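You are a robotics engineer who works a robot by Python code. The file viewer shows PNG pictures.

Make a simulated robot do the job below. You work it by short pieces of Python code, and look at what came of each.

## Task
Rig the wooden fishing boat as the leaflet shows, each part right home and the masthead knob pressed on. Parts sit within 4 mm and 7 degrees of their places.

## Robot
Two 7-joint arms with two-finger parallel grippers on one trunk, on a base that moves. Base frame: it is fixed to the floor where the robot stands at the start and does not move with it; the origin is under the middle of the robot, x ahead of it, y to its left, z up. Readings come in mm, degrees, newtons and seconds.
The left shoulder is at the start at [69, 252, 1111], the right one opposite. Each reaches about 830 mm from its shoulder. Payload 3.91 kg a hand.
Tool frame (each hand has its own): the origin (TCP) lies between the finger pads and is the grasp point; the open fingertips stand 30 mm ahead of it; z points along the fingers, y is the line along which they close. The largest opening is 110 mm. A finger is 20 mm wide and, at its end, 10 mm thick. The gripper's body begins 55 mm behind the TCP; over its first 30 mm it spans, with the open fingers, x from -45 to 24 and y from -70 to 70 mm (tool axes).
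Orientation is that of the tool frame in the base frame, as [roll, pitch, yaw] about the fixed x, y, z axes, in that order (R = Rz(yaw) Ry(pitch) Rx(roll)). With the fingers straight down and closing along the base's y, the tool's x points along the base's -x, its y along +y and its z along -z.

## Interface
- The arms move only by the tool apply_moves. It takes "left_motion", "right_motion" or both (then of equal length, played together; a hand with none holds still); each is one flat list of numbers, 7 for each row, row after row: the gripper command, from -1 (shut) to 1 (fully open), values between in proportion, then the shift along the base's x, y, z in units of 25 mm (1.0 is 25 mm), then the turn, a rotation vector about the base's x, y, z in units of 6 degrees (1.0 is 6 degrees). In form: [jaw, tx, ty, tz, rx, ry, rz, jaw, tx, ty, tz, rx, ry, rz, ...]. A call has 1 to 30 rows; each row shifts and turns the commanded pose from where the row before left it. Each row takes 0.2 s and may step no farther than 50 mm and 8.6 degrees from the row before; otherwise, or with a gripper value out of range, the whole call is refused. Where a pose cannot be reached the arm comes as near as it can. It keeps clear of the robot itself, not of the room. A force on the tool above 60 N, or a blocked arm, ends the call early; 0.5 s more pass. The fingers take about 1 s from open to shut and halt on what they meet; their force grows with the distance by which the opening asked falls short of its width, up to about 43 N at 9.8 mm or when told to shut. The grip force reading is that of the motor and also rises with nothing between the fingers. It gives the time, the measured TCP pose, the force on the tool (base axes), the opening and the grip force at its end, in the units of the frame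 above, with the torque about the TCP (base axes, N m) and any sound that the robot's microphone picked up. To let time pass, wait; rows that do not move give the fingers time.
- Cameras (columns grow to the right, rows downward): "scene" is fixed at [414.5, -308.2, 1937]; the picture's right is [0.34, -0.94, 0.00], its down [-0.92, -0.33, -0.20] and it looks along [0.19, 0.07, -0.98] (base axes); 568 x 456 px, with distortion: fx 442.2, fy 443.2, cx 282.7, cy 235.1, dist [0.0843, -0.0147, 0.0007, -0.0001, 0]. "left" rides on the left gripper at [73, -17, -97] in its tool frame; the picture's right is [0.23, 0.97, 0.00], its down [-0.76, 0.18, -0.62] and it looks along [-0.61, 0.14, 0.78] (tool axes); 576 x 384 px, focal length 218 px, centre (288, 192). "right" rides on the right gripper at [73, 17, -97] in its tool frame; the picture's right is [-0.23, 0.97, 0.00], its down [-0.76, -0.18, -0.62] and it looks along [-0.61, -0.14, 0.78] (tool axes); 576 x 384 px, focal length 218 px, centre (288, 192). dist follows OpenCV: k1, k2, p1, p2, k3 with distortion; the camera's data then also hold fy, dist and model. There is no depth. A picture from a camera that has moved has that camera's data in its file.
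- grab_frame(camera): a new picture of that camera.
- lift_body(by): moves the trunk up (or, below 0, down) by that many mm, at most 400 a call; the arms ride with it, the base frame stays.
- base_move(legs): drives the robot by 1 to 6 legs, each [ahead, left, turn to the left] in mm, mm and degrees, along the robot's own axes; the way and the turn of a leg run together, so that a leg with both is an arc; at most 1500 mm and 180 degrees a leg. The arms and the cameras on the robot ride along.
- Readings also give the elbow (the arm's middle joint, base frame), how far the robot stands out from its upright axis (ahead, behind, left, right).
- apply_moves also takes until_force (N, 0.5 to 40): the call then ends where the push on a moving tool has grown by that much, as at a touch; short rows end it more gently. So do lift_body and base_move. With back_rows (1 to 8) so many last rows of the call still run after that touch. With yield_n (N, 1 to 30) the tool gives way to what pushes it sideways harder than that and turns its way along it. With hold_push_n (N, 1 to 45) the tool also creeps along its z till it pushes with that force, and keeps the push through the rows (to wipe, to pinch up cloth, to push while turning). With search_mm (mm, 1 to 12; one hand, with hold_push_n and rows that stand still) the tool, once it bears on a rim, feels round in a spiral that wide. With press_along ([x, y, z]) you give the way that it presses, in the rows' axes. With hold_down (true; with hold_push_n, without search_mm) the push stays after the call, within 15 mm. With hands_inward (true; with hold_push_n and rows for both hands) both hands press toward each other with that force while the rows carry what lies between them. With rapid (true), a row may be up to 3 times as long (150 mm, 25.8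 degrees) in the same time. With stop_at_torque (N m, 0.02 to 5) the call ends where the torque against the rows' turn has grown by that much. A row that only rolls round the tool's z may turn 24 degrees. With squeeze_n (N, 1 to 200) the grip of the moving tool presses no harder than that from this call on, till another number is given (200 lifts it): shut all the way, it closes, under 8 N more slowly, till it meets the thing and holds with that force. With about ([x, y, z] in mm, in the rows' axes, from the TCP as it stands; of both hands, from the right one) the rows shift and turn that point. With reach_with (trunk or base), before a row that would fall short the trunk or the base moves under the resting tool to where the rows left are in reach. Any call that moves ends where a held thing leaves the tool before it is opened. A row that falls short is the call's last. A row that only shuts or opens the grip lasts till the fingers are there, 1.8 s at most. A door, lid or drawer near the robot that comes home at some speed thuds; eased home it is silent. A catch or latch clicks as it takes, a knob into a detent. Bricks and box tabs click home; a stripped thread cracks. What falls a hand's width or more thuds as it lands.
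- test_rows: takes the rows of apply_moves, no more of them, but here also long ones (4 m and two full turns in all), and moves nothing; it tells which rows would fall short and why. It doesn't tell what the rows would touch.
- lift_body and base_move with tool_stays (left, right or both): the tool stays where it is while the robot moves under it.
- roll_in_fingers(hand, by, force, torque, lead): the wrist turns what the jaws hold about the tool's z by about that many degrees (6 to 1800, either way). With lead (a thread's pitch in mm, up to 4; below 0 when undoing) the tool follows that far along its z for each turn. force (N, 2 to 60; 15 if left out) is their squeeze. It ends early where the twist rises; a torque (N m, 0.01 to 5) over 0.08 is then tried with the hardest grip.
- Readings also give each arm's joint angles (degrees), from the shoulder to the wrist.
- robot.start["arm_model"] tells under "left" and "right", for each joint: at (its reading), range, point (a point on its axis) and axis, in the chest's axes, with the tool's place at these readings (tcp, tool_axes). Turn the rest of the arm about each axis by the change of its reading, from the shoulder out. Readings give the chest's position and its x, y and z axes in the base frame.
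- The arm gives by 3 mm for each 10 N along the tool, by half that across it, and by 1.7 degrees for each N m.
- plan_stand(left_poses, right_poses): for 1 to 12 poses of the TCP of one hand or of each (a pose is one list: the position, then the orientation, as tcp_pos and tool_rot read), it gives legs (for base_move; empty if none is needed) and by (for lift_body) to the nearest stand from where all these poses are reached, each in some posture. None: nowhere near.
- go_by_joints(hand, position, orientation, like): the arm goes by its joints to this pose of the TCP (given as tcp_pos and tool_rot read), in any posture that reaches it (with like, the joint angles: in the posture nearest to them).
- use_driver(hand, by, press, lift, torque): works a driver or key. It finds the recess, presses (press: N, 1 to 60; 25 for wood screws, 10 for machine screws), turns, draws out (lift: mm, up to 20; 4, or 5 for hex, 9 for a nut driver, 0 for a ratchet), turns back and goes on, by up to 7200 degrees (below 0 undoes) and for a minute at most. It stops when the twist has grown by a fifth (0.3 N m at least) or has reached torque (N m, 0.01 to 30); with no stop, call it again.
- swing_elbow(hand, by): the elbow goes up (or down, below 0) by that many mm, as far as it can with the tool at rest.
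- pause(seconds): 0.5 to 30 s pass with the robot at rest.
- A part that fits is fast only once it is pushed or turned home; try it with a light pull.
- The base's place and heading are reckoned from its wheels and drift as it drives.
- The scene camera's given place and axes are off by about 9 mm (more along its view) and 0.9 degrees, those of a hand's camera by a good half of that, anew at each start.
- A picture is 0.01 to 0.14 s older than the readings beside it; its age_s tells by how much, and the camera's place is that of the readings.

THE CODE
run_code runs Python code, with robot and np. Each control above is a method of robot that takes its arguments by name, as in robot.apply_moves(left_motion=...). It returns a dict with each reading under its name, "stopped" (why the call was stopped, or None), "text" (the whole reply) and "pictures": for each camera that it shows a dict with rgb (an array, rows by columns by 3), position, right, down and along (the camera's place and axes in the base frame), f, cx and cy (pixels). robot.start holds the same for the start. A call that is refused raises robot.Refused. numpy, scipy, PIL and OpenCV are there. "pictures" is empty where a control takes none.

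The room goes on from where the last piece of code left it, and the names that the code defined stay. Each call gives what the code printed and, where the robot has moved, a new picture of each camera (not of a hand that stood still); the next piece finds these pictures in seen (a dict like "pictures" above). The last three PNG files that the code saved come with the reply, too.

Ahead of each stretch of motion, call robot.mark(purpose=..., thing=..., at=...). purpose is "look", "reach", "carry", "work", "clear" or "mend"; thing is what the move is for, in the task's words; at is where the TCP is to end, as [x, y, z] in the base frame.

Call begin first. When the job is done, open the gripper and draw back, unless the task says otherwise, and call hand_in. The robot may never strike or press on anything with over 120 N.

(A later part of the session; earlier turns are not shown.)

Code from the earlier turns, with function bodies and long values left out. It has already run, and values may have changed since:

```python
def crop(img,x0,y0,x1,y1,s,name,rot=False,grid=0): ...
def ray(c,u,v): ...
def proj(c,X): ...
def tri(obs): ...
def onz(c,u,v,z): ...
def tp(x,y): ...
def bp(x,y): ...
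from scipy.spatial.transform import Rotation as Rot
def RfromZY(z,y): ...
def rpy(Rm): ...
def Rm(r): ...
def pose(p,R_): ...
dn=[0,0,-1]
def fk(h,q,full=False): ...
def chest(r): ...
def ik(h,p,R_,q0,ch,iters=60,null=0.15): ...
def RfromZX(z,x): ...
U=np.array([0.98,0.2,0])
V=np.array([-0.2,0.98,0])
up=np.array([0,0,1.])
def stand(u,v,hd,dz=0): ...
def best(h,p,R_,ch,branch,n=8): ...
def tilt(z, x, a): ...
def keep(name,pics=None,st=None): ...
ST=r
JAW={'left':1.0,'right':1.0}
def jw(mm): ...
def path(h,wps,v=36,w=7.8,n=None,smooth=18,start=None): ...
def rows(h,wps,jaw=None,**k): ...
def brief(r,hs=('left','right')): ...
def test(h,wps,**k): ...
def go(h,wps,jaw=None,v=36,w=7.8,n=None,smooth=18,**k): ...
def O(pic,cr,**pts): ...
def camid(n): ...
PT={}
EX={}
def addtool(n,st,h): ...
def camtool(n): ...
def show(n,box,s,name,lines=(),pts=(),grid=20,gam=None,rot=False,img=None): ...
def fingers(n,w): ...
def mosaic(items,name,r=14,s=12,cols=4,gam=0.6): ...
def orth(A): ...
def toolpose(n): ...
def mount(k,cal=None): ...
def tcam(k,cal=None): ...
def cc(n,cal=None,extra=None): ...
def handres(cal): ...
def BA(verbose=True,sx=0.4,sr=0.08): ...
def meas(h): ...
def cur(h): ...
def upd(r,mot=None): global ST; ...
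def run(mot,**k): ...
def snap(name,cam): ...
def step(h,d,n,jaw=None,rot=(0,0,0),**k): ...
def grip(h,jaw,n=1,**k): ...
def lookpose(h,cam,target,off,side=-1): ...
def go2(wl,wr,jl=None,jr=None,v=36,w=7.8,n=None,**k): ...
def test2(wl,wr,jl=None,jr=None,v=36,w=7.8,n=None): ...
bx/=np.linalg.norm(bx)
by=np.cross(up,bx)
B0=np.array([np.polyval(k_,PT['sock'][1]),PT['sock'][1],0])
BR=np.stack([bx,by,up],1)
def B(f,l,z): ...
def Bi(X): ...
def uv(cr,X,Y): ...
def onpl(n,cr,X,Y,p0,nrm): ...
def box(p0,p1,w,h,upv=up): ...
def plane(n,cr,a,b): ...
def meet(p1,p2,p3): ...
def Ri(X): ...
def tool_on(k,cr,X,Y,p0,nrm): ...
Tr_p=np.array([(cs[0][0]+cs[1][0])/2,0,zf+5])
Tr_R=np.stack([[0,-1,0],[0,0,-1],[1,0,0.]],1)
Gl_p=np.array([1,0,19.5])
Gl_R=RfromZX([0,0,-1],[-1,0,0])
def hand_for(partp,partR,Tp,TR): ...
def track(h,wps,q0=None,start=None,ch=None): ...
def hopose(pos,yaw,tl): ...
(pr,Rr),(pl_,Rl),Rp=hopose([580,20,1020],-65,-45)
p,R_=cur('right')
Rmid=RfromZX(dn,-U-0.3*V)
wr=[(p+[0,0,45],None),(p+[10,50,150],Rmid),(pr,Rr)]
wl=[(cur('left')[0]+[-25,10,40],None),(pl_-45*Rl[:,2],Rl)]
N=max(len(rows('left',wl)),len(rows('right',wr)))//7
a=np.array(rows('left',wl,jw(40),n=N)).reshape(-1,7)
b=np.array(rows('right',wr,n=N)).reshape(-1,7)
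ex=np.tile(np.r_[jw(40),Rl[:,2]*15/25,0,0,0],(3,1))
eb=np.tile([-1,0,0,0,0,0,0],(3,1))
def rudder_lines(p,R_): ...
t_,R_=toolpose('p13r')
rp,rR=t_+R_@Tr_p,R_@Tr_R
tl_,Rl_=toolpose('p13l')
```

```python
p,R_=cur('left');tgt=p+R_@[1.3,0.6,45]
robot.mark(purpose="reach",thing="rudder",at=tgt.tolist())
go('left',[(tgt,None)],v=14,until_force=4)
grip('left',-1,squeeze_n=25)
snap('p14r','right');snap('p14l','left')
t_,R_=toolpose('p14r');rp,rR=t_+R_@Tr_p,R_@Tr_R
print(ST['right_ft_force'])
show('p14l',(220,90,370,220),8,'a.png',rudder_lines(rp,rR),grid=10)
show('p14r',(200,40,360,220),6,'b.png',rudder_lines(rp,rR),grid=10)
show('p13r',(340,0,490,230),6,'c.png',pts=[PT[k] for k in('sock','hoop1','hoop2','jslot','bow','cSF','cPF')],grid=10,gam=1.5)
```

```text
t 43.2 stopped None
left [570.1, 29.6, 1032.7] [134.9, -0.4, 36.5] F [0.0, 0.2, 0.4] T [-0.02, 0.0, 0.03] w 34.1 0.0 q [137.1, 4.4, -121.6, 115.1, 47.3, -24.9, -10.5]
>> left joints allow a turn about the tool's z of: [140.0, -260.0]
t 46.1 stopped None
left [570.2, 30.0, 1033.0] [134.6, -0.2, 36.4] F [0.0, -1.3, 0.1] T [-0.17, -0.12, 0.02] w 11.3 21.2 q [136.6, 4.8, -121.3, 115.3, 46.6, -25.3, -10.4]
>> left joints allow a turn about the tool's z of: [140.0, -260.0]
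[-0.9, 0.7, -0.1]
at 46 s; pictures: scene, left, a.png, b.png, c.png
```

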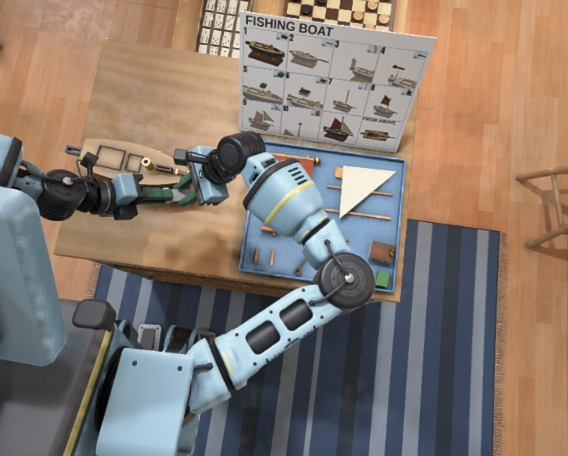

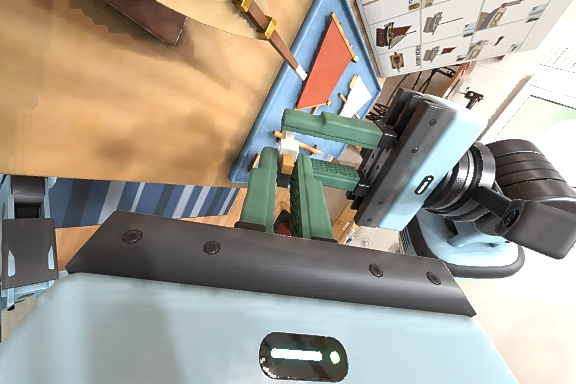

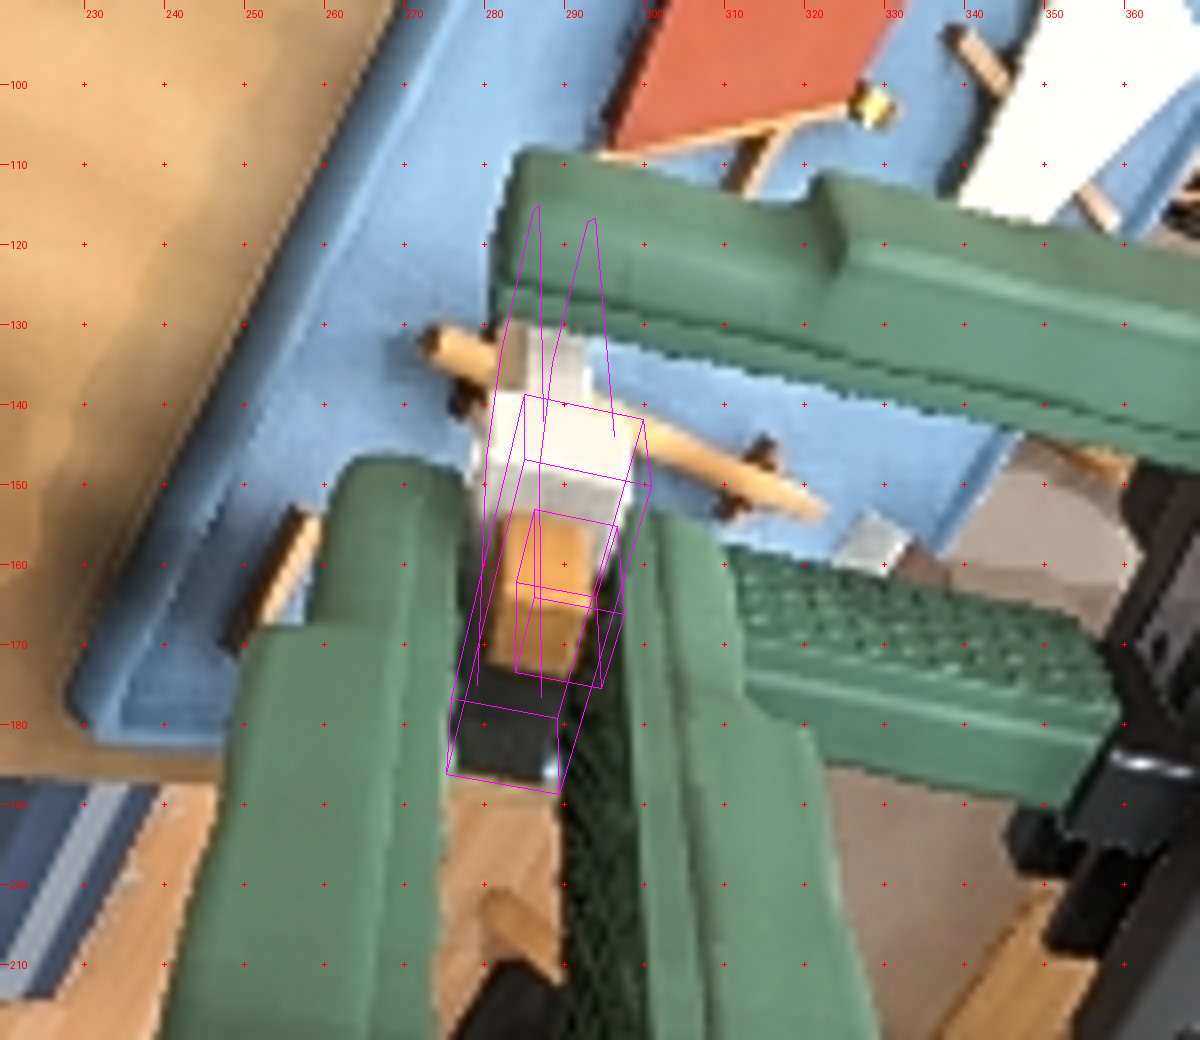

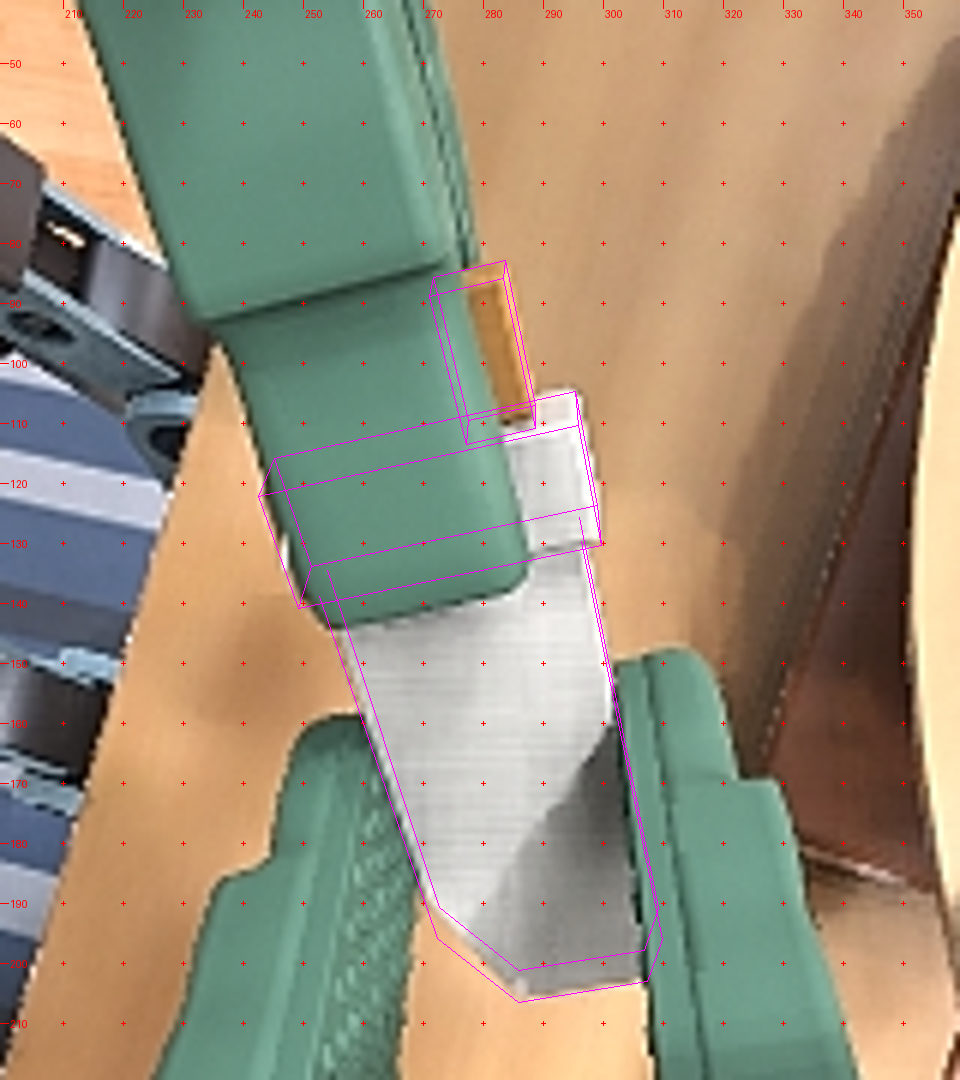

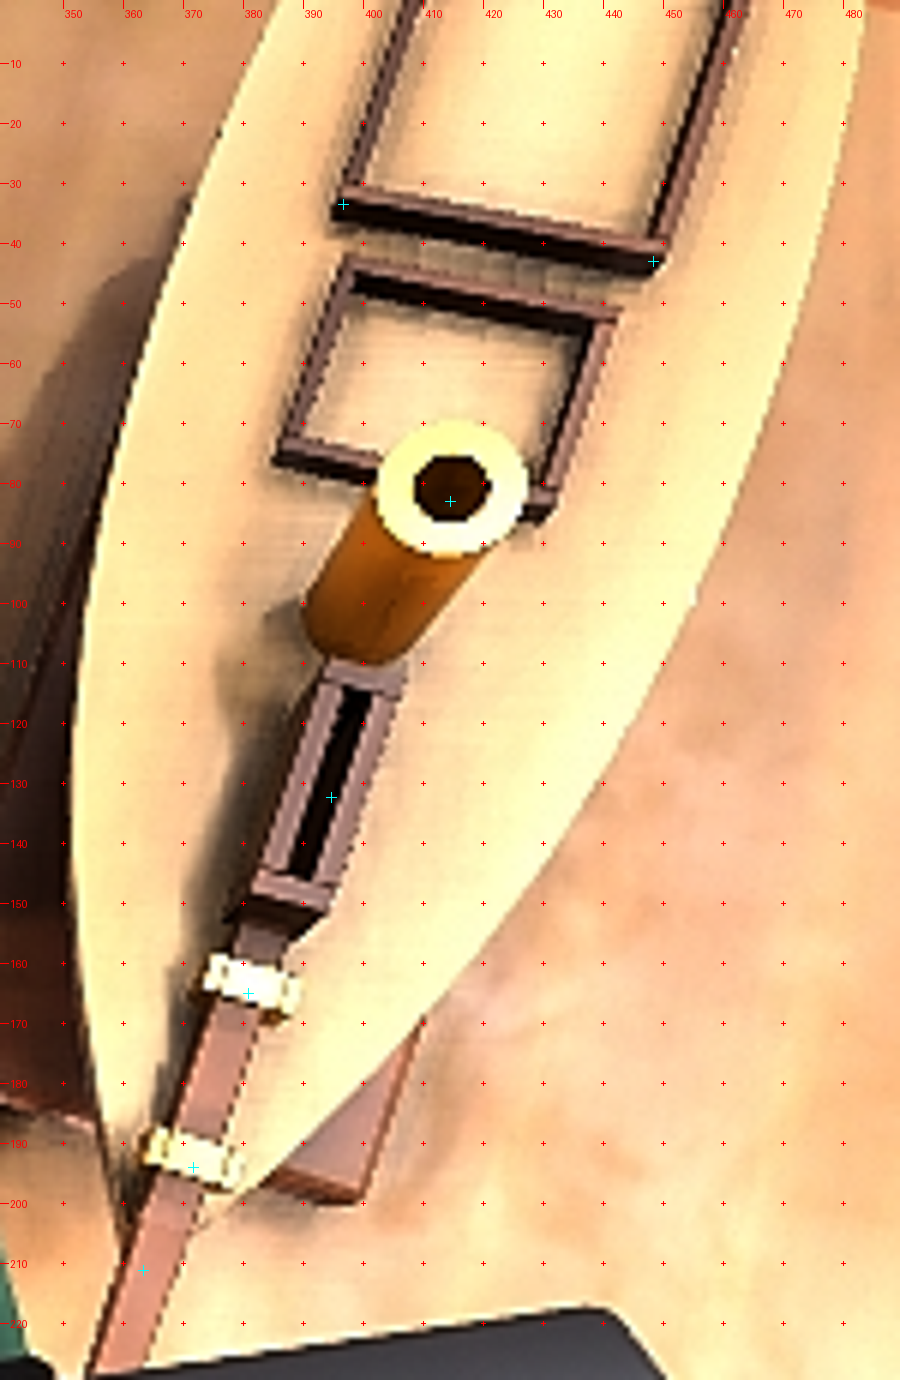

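```python
O('p13r',(340,0,6),sock=(452,488),hoop1=(193,1158),hoop2=(252,983),jslot=(329,783),cSF=(348,189),cPF=(661,247))
O('p12r',(220,90,7),)
BA(['sock','hoop1','hoop2','jslot','bow','cSF','cPF','cSA','cPA','rslot','sternS','sternP','tilhole','tiltip'])
def boatframe():
    global bx,by,B0,BR
    cl=np.array([PT[k] for k in('sock','hoop1','hoop2','jslot','bow','rslot')]+[(PT['cSF']+PT['cPF'])/2,(PT['cSA']+PT['cPA'])/2,(PT['sternS']+PT['sternP'])/2])
    k_=np.polyfit(cl[:,1],cl[:,0],1);print((np.polyval(k_,cl[:,1])-cl[:,0]).round(1))
    bx=np.array([-k_[0],-1,0]);bx/=np.linalg.norm(bx);by=np.cross(up,bx)
    B0=np.array([np.polyval(k_,PT['sock'][1]),PT['sock'][1],0]);BR=np.stack([bx,by,up],1);print(B0,bx)
boatframe();print(Bi(PT['rslot']))
td=PT['tiltip']-PT['tilhole'];td[2]=0;td/=np.linalg.norm(td);Rti=RfromZX(dn,td)
pS=B(-181,0,922+69.3+14+19.5);RS=RfromZX(dn,-bx)
p,R_=cur('right');pl0,Rl0=cur('left')
wr=[(p-45*R_[:,2],None),([590,-170,1010],RfromZX(dn,-U-V)),(PT['tilhole']+4*td+[0,0,75],Rti)]
wl=[(pl0,None),(pl0+[0,50,15],None),(pS,RS)]
print(track('right',wr),track('left',wl[1:]));test('right',wr,w=8.3);test('left',wl[1:])
```

```text
r [ 0.91 -2.12 -8.69 -0.05  0.51 -0.55] +- [0.21 0.35 0.52 0.08 0.07 0.06]
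l [ 1.74  0.21 -6.27  0.13  0.41 -0.04] +- [0.17 0.34 0.52 0.09 0.06 0.06]
s [-13.04   2.82   7.6   -0.11   0.7   -0.44] +- [3.81 5.24 1.39 0.27 0.19 0.07]
d [1.37 2.33 0.08] +- [0.87 0.77 0.12]
g [  9.53  29.81   0.53  23.39 -63.46  45.72  25.12] +- [0.11 0.44 0.17 0.42 0.52 0.34 0.2 ]
hand res 1.1 cost 108 ex {'p11r': [0.8, 0.3, 0.1, 0.0, -0.0, -0.1]}
tiltip [ 604.1 -311.1  828.5] [0.4 0.5 0.6] {}
tilhole [ 550.2 -298.7  833.2] [0.4 0.7 0.8] {}
sock [651.  113.5 954. ] [0.5 0.4 0.5] {}
sternS [594.8 271.3 920.9] [0.8 1.1 1.5] {}
sternP [661.7 280.9 919.5] [1.1 1.3 2. ] {}
rslot [624.9 292.7 922.2] [0.9 1.4 1.8] {}
cSF [617.8 174.7 925.1] [0.5 0.5 0.6] {'p1_r': 0.9}
cSA [608.3 233.  926.7] [0.8 0.9 1.4] {}
cPA [656.4 240.4 925.8] [1.  1.  1.5] {}
cPF [665.5 181.8 924.8] [0.6 0.5 0.6] {}
bow [666.4   3.6 918.3] [0.5 0.5 0.6] {}
jslot [656.2  77.4 937.4] [0.5 0.4 0.6] {}
hoop1 [664.   19.7 931.2] [0.4 0.4 0.6] {}
hoop2 [659.9  47.4 931.2] [0.5 0.4 0.6] {}
[-0.3  0.1  0.3 -0.3 -0.   0.3 -0.2  0.8 -0.7]
[650.72855878 113.49426698   0.        ] [ 0.14121417 -0.98997907  0.        ]
[-1.811e+02 -3.000e-01  9.222e+02]
(array([  80.52823191,   93.86262291,  -82.53293904,  126.99081849,
         78.20739882,  -71.80913387, -118.64471349]), 14, np.float64(0.0), array([ 339., -497., 1200.])) (array([117.15905282,  27.68098483, -98.02496651,  92.66910609,
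        96.54502004, -85.26536881, -30.82738057]), 25, np.float64(0.0), array([ 409.,  512., 1237.]))
Traceback (most recent call last):
  File "code40", line 17, in <module>
    print(track('right',wr),track('left',wl[1:]));test('right',wr,w=8.3);test('left',wl[1:])
                                                  ~~~~^^^^^^^^^^^^^^^^^^
  File "code12", line 45, in test
    m=rows(h,wps,**k);print(len(m)//7,'rows:',robot.test_rows(**{h+'_motion':m})['text'])
                                              ~~~~~~~~~~~~~~~^^^^^^^^^^^^^^^^^^^
Refused: motion must be a list of 7 to 210 entries
at 46 s; pictures: none, as the robot has not moved
```

```python
Rti2=RfromZX(dn,-td)
wr2=[(p-45*R_[:,2],None),(PT['tilhole']+4*td+[0,0,75],Rti2)]
a=track('right',wr2);print(a)
print(track('right',[([600,-100,1000],RfromZX(dn,-U+V)),(B(-186,0,975),RfromZX(dn,-bx))],q0=a[0],start=wr2[-1]))
a=track('right',wr);print(track('right',[([600,-100,1000],RfromZX(dn,U-V)),(B(-186,0,975),RfromZX(dn,bx))],q0=a[0],start=wr[-1]))
print(robot.test_rows(right_motion=rows('right',wr2+[([600,-100,1000],RfromZX(dn,-U+V)),(B(-186,0,975),RfromZX(dn,-bx))],n=28))['text'])
print(robot.test_rows(right_motion=rows('right',wr+[([600,-100,1000],RfromZX(dn,U-V)),(B(-186,0,975),RfromZX(dn,bx))],n=28))['text'])
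```

```text
(array([ 80.47439069,  93.85295363, -82.47279452, 126.96302733,
        78.22135445, -71.80529645,  61.33550034]), 17, np.float64(0.0), array([ 340., -497., 1200.]))
(array([105.87563997, -13.17191735, -91.11367715,  53.11297007,
        87.3110688 , -87.62647514, 161.43655087]), 10, np.float64(0.0), array([5.390e+02, 1.000e+00, 1.179e+03]))
(array([106.42770612, -13.22141519, -92.11810816,  53.05729025,
        88.42491379, -87.0471782 , -18.56339162]), 10, np.float64(0.0), array([ 539.,    2., 1182.]))
right hand would fall short: row 21, 22, 23, 24, 25, 26, 27, 28 (row 21: the arm would meet the other arm; short by 34.0 mm and 4.0 degrees; another posture of the arm reaches the last pose; with reach_with the robot looks for a place from which the rows are in reach)
right hand would fall short: row 24, 25, 26, 27, 28 (row 24: the arm would meet the other arm; short by 55.0 mm and 7.0 degrees; another posture of the arm reaches the last pose; with reach_with the robot looks for a place from which the rows are in reach)
at 46 s; pictures: scene
```

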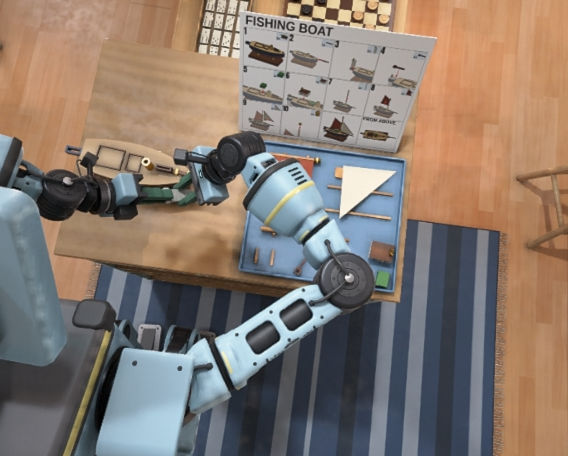

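```python
robot.mark(purpose="carry",thing="rudder",at=pS.tolist())
grip('right',jw(42))
p,R_=cur('right');pl0,Rl0=cur('left')
wr2=[(p-45*R_[:,2],None),(PT['tilhole']+4*td+[0,0,75],Rti2)]
N=14
b=np.array(rows('right',wr2,jw(42),n=N)).reshape(-1,7);b[5:,0]=jw(32)
a=np.vstack([np.tile([-1.,0,0,0,0,0,0],(2,1)),np.array(rows('left',[(pl0+[0,60,25],None),(pS,RS)],n=N-2)).reshape(-1,7)])
print(np.linalg.norm(a[:,1:4],axis=1).max()*25,np.linalg.norm(a[:,4:],axis=1).max()*6,np.linalg.norm(b[:,1:4],axis=1).max()*25,np.linalg.norm(b[:,4:],axis=1).max()*6)
print(b[:3,1:4].sum(0)*25)
def lim(a): return np.linalg.norm(a[:,1:4],axis=1).max()*25<49.5 and np.linalg.norm(a[:,4:],axis=1).max()*6<8.55
while not(lim(a) and lim(b)):
    N+=1
    b=np.array(rows('right',wr2,jw(42),n=N)).reshape(-1,7);b[5:,0]=jw(32)
    a=np.vstack([np.tile([-1.,0,0,0,0,0,0],(2,1)),np.array(rows('left',[(pl0+[0,60,25],None),(pS,RS)],n=N-2)).reshape(-1,7)])
tr=robot.test_rows(left_motion=a.ravel().tolist(),right_motion=b.ravel().tolist())['text'];print(N,tr)
if tr.startswith('every'):
    run({'left':a.ravel().tolist(),'right':b.ravel().tolist()})
    snap('p15l','left');snap('p15r','right')
    t_,R_=toolpose('p15l');Tl_p=np.array([1,0,19.5]);Tl_R=Gl_R.T
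    show('p15l',(220,60,370,200),8,'a.png',rudder_lines(t_+R_@Tl_p,R_@Tl_R),[PT['rslot']],grid=10)
```

```text
t 47.1 stopped None
right [606.1, -16.7, 1008.5] [-179.8, -44.8, 126.5] F [-0.1, 0.2, 0.9] T [0.0, 0.04, -0.02] w 42.1 0.0 q [96.5, 56.2, -82.8, 105.0, 124.4, -71.4, 107.3]
>> right joints allow a turn about the tool's z of: [70.0, -290.0]
32.87800847131071 8.580790597521391 27.684678389776252 5.545711379139297
[ 13.906301   -39.81065362  22.6627871 ]
15 every row is in reach
t 50.8 stopped None
left [624.2, 293.6, 1024.2] [180.0, 0.1, 98.1] F [-0.5, 0.4, 0.1] T [0.01, -0.01, -0.01] w 11.2 25.7 q [136.2, 20.9, -125.3, 92.8, 115.9, -66.0, -36.6]
right [555.4, -298.3, 908.1] [179.9, -0.3, 167.2] F [-0.2, 0.7, 0.4] T [0.04, 0.0, 0.0] w 32.4 0.0 q [90.6, 93.7, -91.9, 126.8, 78.5, -72.8, 60.7]
>> left joints allow a turn about the tool's z of: [140.0, -220.0]
>> right joints allow a turn about the tool's z of: [110.0, -230.0]
at 51 s; pictures: scene, right, left, a.png
```

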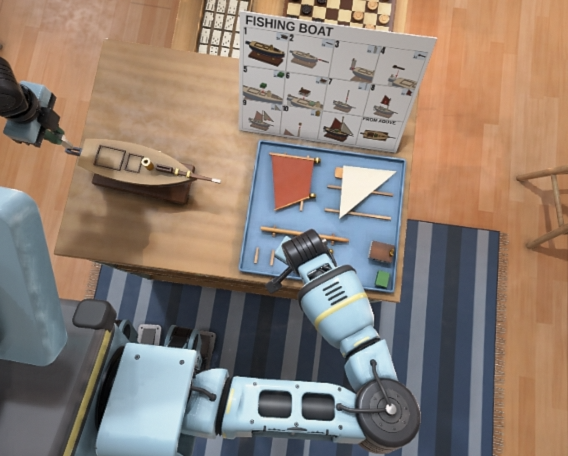

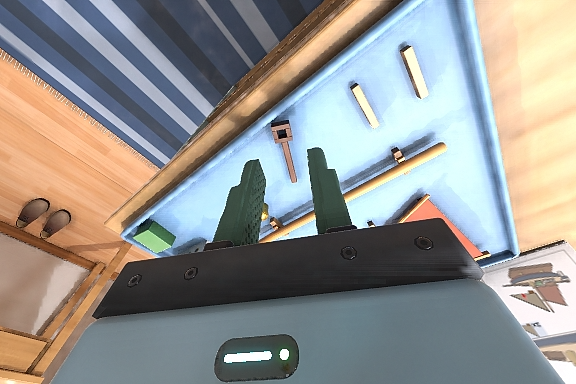

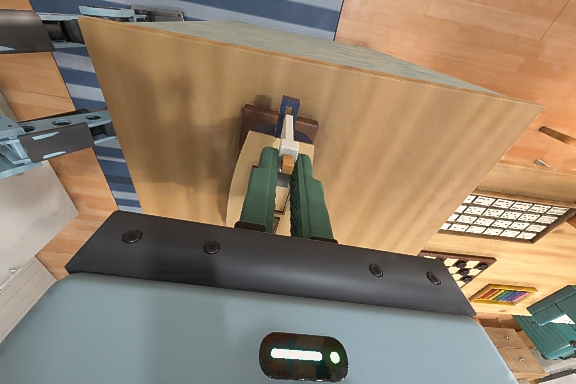

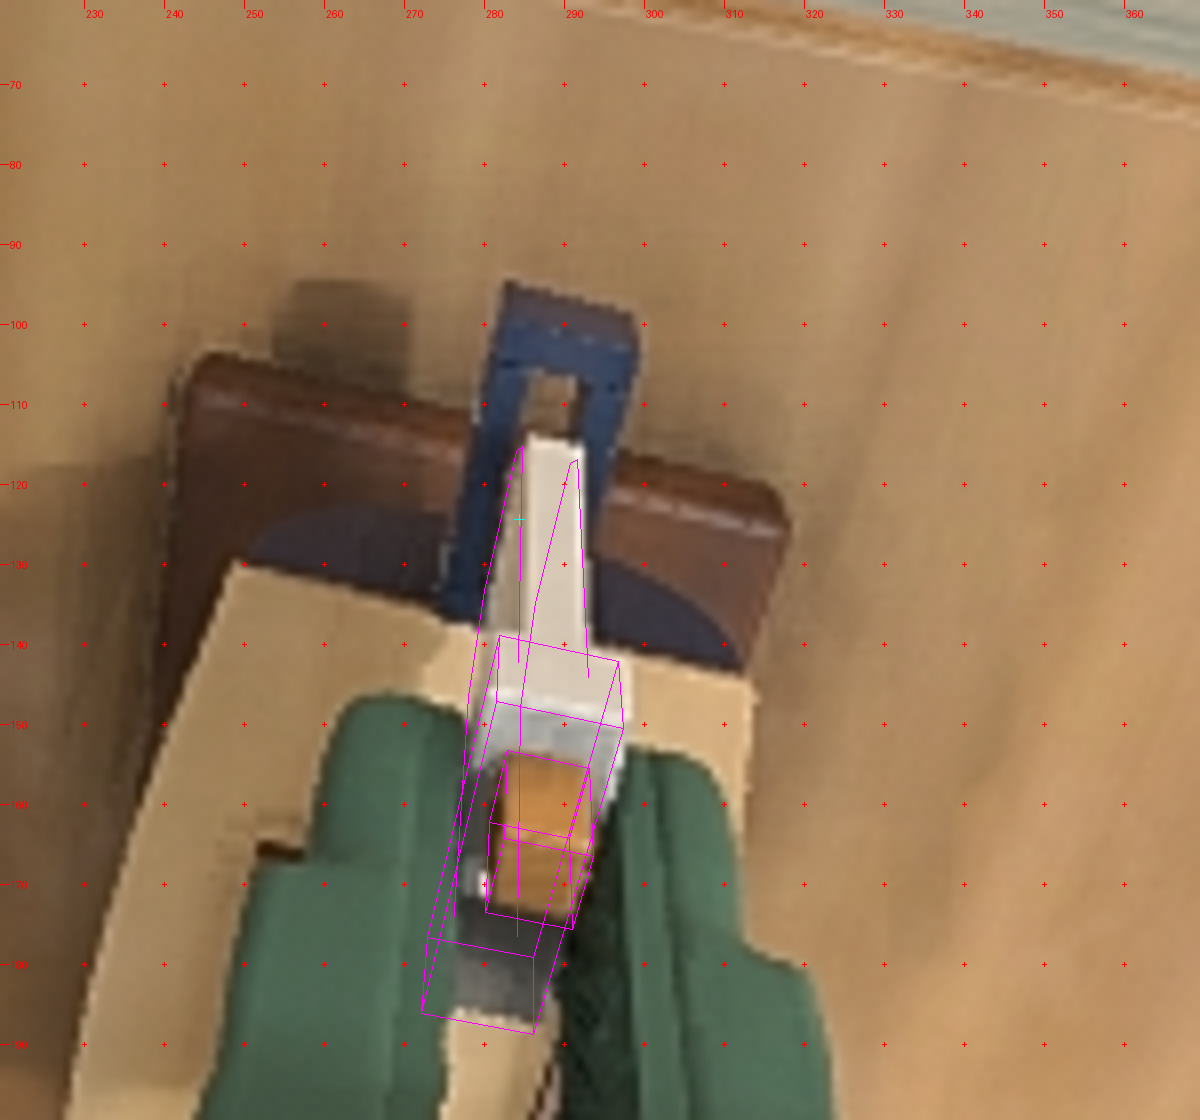

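```python
O('p15l',(220,60,8),sternS=(232,560),sternP=(756,681),stSA=(188,385))
BA(['sternS','sternP','rslot','sock','stSA']);boatframe()
show('p15l',(265,88,310,150),18,'a.png',grid=5,gam=0.6)
cr=(220,60,8);EX['p15l']*=0
for z in(921,923,925):print(z,[Bi(onpl('p15l',cr,*q,[0,0,z],up)).tolist() for q in((522,369),(589,381),(496,318),(640,342))])
t_,R_=toolpose('p15l')
for q,zz in(((527,434),83),((584,445),83),((488,688),19.5),((631,712),19.5)): 
    X=tool_on('l',cr,*q,[0,0,zz],[0,0,1]);print(X.round(1),Bi(t_+R_@X))
print(Bi(t_),rpy(BR.T@R_))
```

```text
r [ 0.86 -2.05 -8.75 -0.05  0.53 -0.56] +- [0.2  0.36 0.52 0.08 0.07 0.05]
l [ 1.73  0.26 -6.33  0.12  0.43 -0.04] +- [0.17 0.35 0.51 0.09 0.06 0.06]
s [-12.2    3.18   7.33  -0.1    0.65  -0.46] +- [3.79 5.24 1.39 0.27 0.19 0.06]
d [0.91 2.25 0.12] +- [0.86 0.76 0.11]
g [  9.53  29.72   0.53  23.45 -63.59  45.67  25.09] +- [0.11 0.45 0.17 0.42 0.52 0.34 0.19]
hand res 1.1 cost 111 ex {'p11r': [0.7, 0.3, 0.1, 0.0, -0.0, -0.0]}
sock [650.9 113.6 953.9] [0.4 0.4 0.5] {}
sternS [594.9 273.1 918.9] [0.5 0.6 0.9] {}
sternP [662.1 282.  918.5] [0.6 0.6 1. ] {}
rslot [624.7 293.1 921.9] [0.9 1.4 1.8] {}
stSA [579.3 263.5 840.5] [0.6 0.6 1.2] {}
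[-0.2  0.1  0.3 -0.3 -0.1  0.4 -0.   0.9 -1.1]
[650.66901521 113.64971281   0.        ] [ 0.14060341 -0.990066    0.        ]
921 [[-197.7, -3.8, 921.0], [-198.1, 4.0, 921.0], [-202.4, -7.9, 921.0], [-203.6, 8.5, 921.0]]
923 [[-198.3, -3.9, 923.0], [-198.7, 3.8, 923.0], [-203.0, -8.0, 923.0], [-204.2, 8.3, 923.0]]
925 [[-198.9, -4.1, 925.0], [-199.3, 3.6, 925.0], [-203.5, -8.1, 925.0], [-204.7, 8.0, 925.0]]
[15.4 -2.7 83. ] [-197.4   -3.1  941.3]
[15.7  3.4 83. ] [-197.6    3.   941.3]
[17.1 -5.9 19.5] [-199.2   -6.3 1004.8]
[17.7  5.2 19.5] [-199.7    4.8 1004.8]
[-1.8210e+02 -4.0000e-01  1.0244e+03] [179.97, 0.08, 179.99]
at 51 s; pictures: a.png
```

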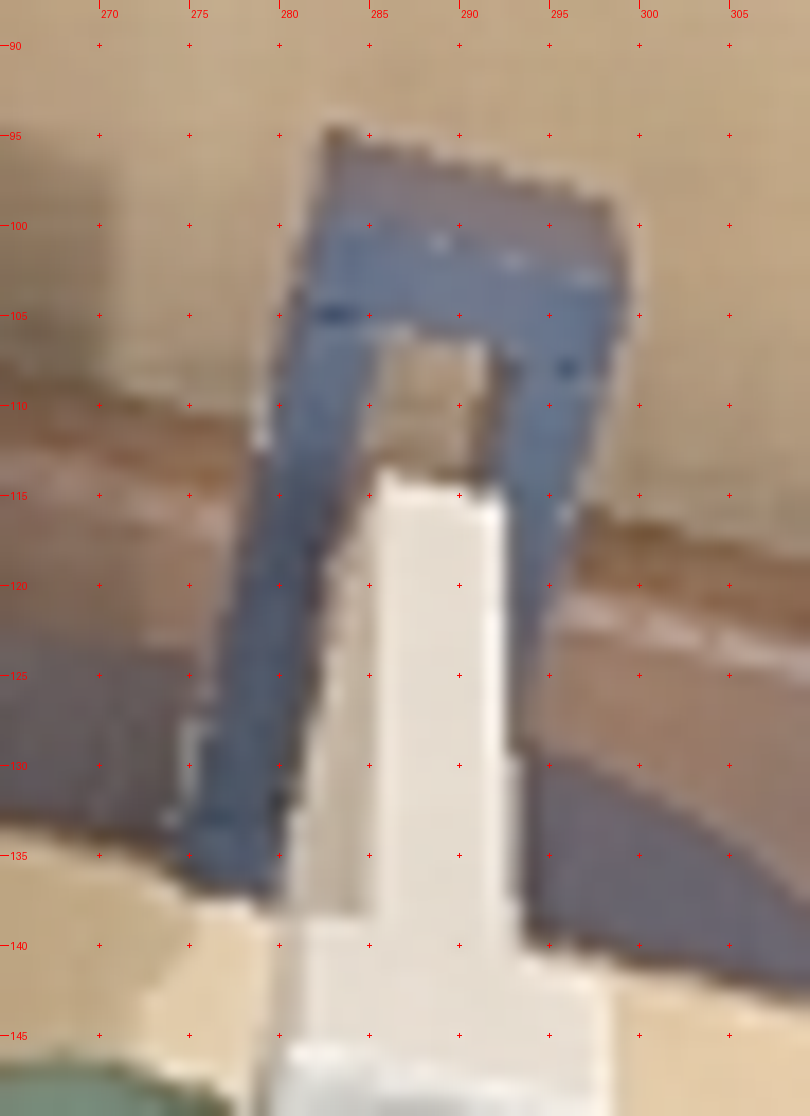

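```python
robot.mark(purpose="work",thing="rudder",at=(cur('left')[0]+[0,0,-72]).tolist())
def rowsd(h,ds,jaw=None):
    return np.array([np.r_[JAW[h] if jaw is None else jaw,np.array(d,float)/25,0,0,0] for d in ds]).ravel().tolist()
ds=[0.7*bx+[0,0,-4],[0,0,-5]]+[[0,0,-2.5]]*5+[[0,0,-4.5]]*10+[[0,0,-1.5]]*8
r=run({'left':rowsd('left',ds)},until_force=3)
print(Bi(meas('left')[0]))
snap('p16l','left');snap('p16s','scene')
show('p16l',(220,90,370,230),7,'a.png',grid=10)
```

```text
t 52.7 stopped stopped in row 7 (left hand): the force on the tool changed by as much as was asked; the commanded pose now lies on the row's line, as far along as the tool got
left [624.2, 293.3, 1008.1] [180.0, 0.1, 98.1] F [-0.7, 1.0, 0.9] T [0.04, 0.0, 0.02] w 10.9 25.3 q [134.5, 20.7, -125.5, 92.9, 114.3, -64.7, -35.8]
>> left joints allow a turn about the tool's z of: [140.0, -220.0]
>> stopped in row 7 (left hand): the force on the tool changed by as much as was asked; the commanded pose now lies on the row's line, as far along as the tool got
[-1.8160e+02 -9.0000e-01  1.0081e+03]
at 53 s; pictures: scene, left, a.png
```

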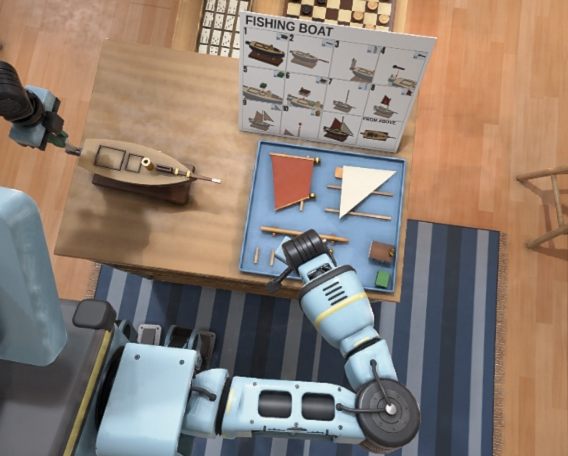

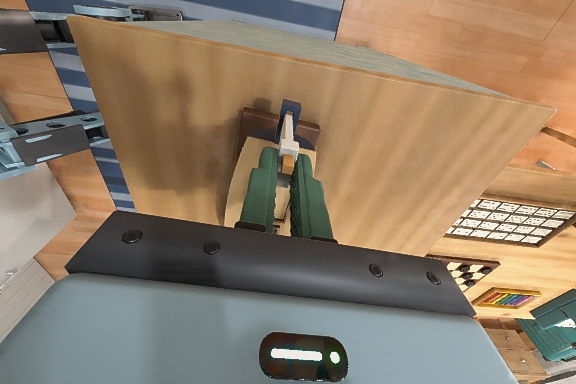

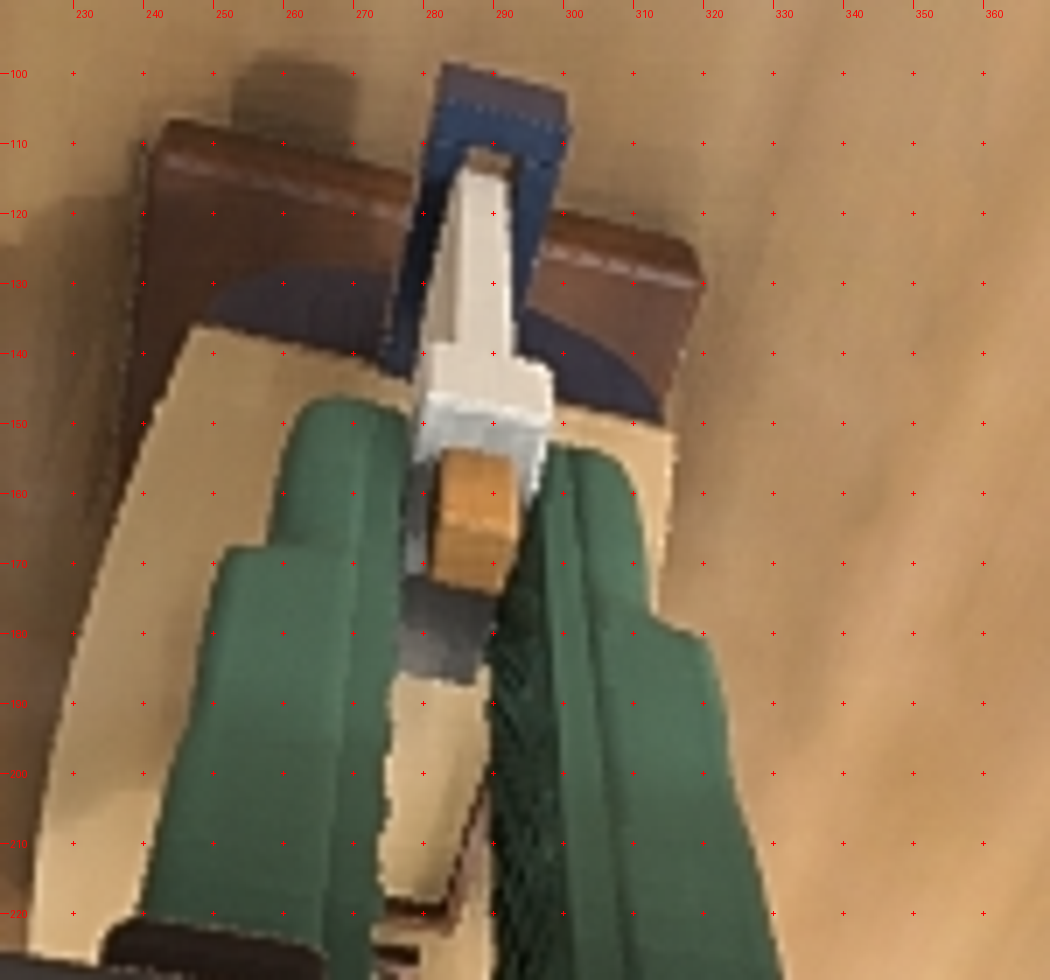

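```python
show('p16l',(270,95,310,145),22,'a.png',grid=5,gam=0.7)
cr=(220,90,7);t_,R_=toolpose('p16l');print(Bi(t_))
for z in(917,919,921):print(z,[Bi(onpl('p16l',cr,*q,[0,0,z],up)).tolist() for q in((468,146),(523,156),(436,100),(571,126))])
for q,zz in(((457,166),83),((507,177),83)): 
    X=tool_on('l',cr,*q,[0,0,zz],[0,0,1]);print(X.round(1),Bi(t_+R_@X))
```

```text
[-181.5   -1.2 1008.5]
917 [[-197.0, -3.1, 917.0], [-197.4, 3.9, 917.0], [-201.5, -8.2, 917.0], [-202.3, 8.7, 917.0]]
919 [[-197.7, -3.2, 919.0], [-198.0, 3.7, 919.0], [-202.1, -8.3, 919.0], [-202.9, 8.5, 919.0]]
921 [[-198.3, -3.4, 921.0], [-198.7, 3.4, 921.0], [-202.7, -8.3, 921.0], [-203.5, 8.2, 921.0]]
[15.8 -3.3 83. ] [-197.1   -4.5  925.4]
[15.9  2.9 83. ] [-197.2    1.7  925.4]
at 53 s; pictures: a.png
```

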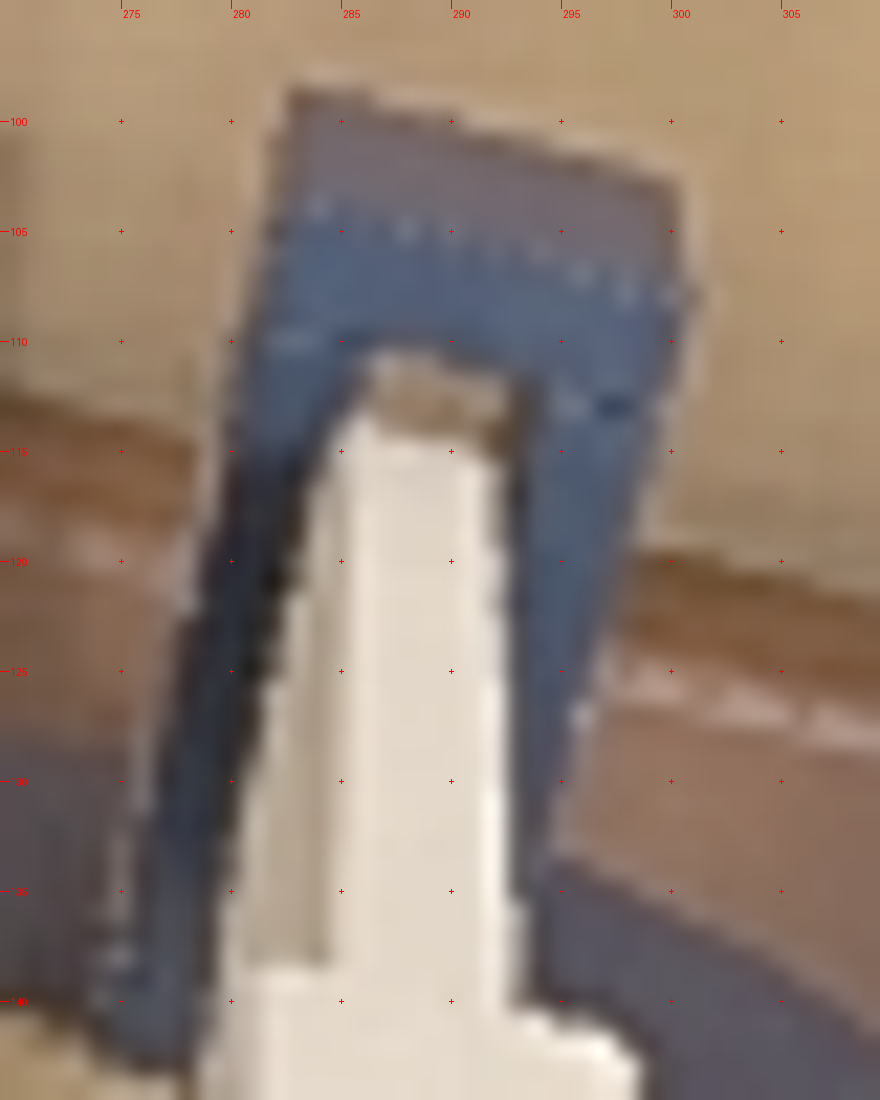

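```python
ds=[0.7*by+[0,0,0.6],0.7*by,[0,0,-1],[0,0,-1.5],[0,0,-2],[0,0,-3]]+[[0,0,-4.5]]*10+[[0,0,-1.5]]*7
r=run({'left':rowsd('left',ds)},until_force=3)
print(Bi(meas('left')[0]))
snap('p17l','left')
show('p17l',(220,100,370,240),7,'a.png',grid=10)
```

```text
t 55.3 stopped stopped in row 10 (left hand): the force on the tool changed by as much as was asked; the commanded pose now lies on the row's line, as far along as the tool got
left [625.9, 293.5, 991.0] [180.0, 0.1, 98.1] F [0.2, -0.6, 0.2] T [0.01, -0.01, -0.04] w 10.9 25.5 q [132.3, 20.5, -125.8, 92.4, 112.5, -63.4, -35.3]
>> left joints allow a turn about the tool's z of: [140.0, -220.0]
>> stopped in row 10 (left hand): the force on the tool changed by as much as was asked; the commanded pose now lies on the row's line, as far along as the tool got
[-1.815e+02  8.000e-01  9.910e+02]
at 55 s; pictures: scene, left, a.png
```

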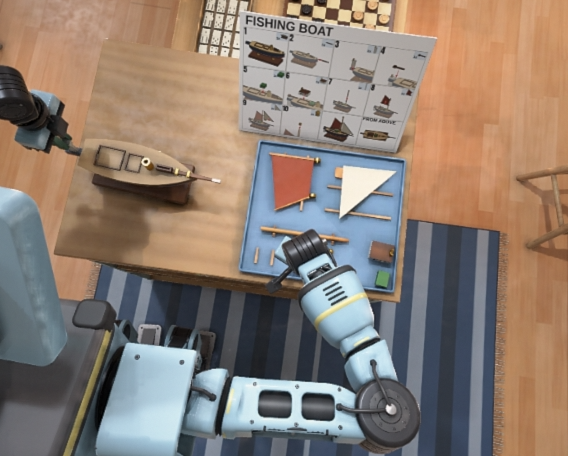

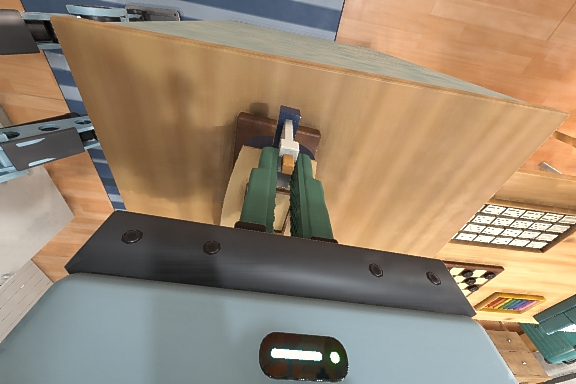

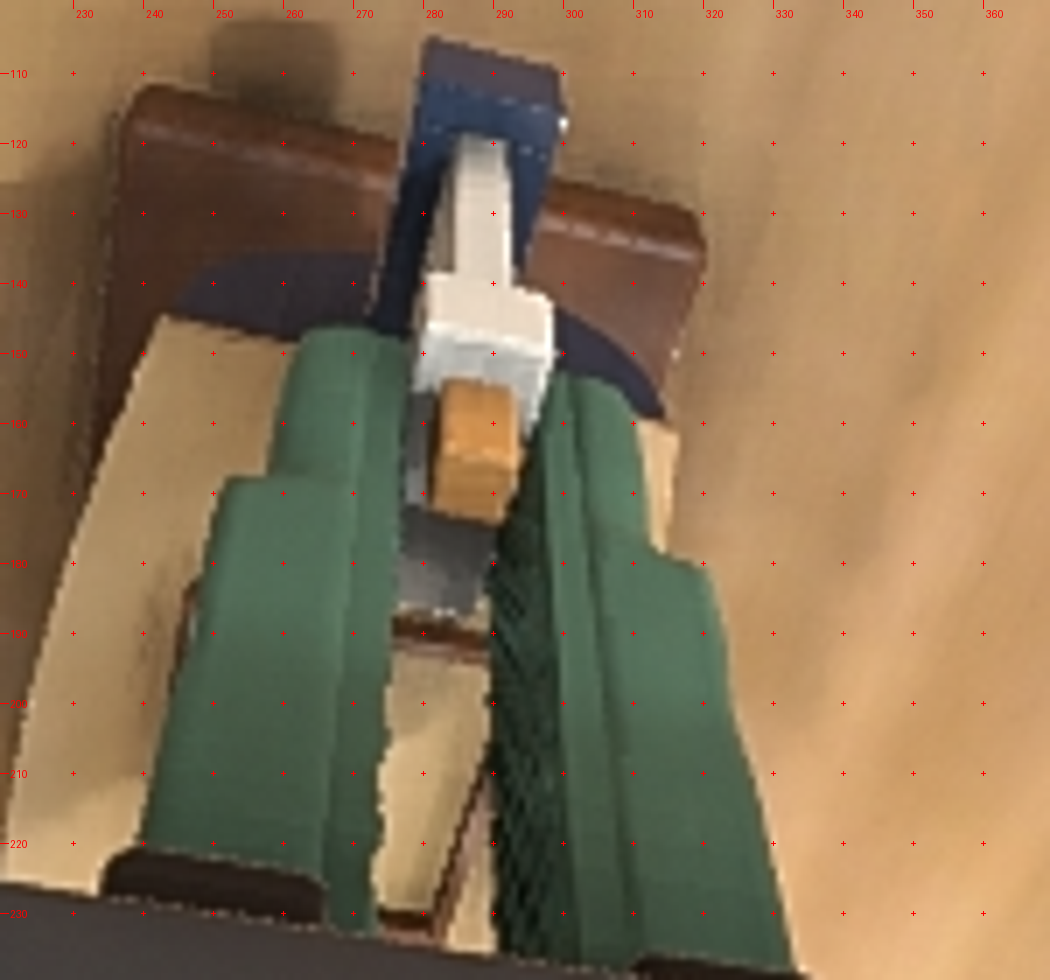

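```python
show('p17l',(270,100,310,150),22,'a.png',grid=5,gam=0.7)
cr=(220,100,7);t_,R_=toolpose('p17l');print(Bi(t_),rpy(BR.T@R_))
for z in(919,):print(z,[Bi(onpl('p17l',cr,*q,[0,0,z],up)).tolist() for q in((418,80),(566,107),(460,135),(508,140),(160,315),(680,435))])
```

```text
[-182.2    1.   990.1] [179.95, 0.11, -180.0]
919 [[-202.5, -7.7, 919.0], [-203.4, 9.2, 919.0], [-197.6, -1.7, 919.0], [-198.3, 3.7, 919.0], [-167.3, -32.6, 919.0], [-165.8, 35.0, 919.0]]
at 55 s; pictures: a.png
```

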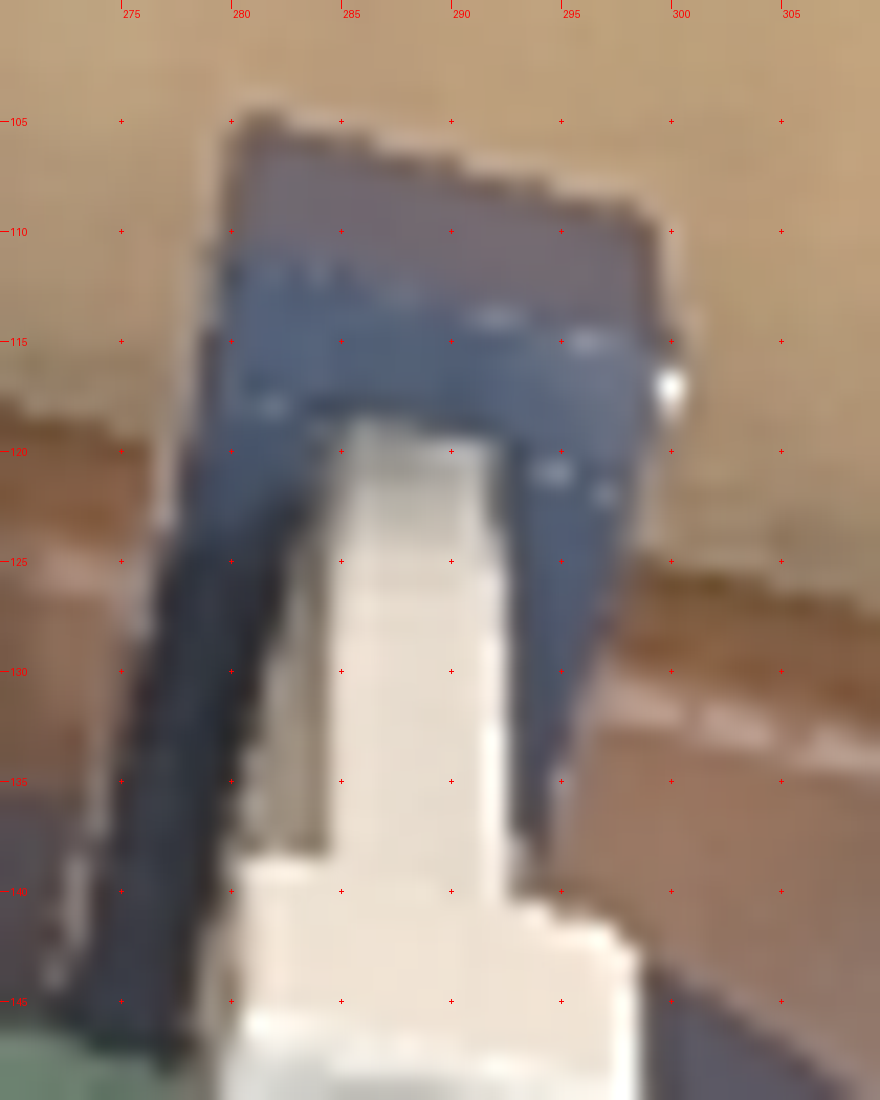

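```python
ds=[0.4*bx+[0,0,-1.5],[0,0,-2.5]]+[[0,0,-3.3]]*10+[[0,0,-1.3]]*8
r=run({'left':rowsd('left',ds)},until_force=5)
print(Bi(meas('left')[0]))
snap('p18l','left')
show('p18l',(220,100,370,240),7,'a.png',grid=10)
```

```text
t 59.4 stopped stopped in row 18 (left hand): the force on the tool changed by as much as was asked; the commanded pose now lies on the row's line, as far along as the tool got
left [625.3, 294.7, 950.3] [179.9, 0.0, 98.0] F [-0.3, 0.4, 0.6] T [0.05, 0.06, 0.0] w 10.9 25.2 q [126.4, 20.5, -124.9, 91.4, 107.2, -61.9, -33.5]
>> left joints allow a turn about the tool's z of: [140.0, -210.0]
>> stopped in row 18 (left hand): the force on the tool changed by as much as was asked; the commanded pose now lies on the row's line, as far along as the tool got
[-1.828e+02  3.000e-01  9.503e+02]
at 59 s; pictures: scene, left, a.png
```

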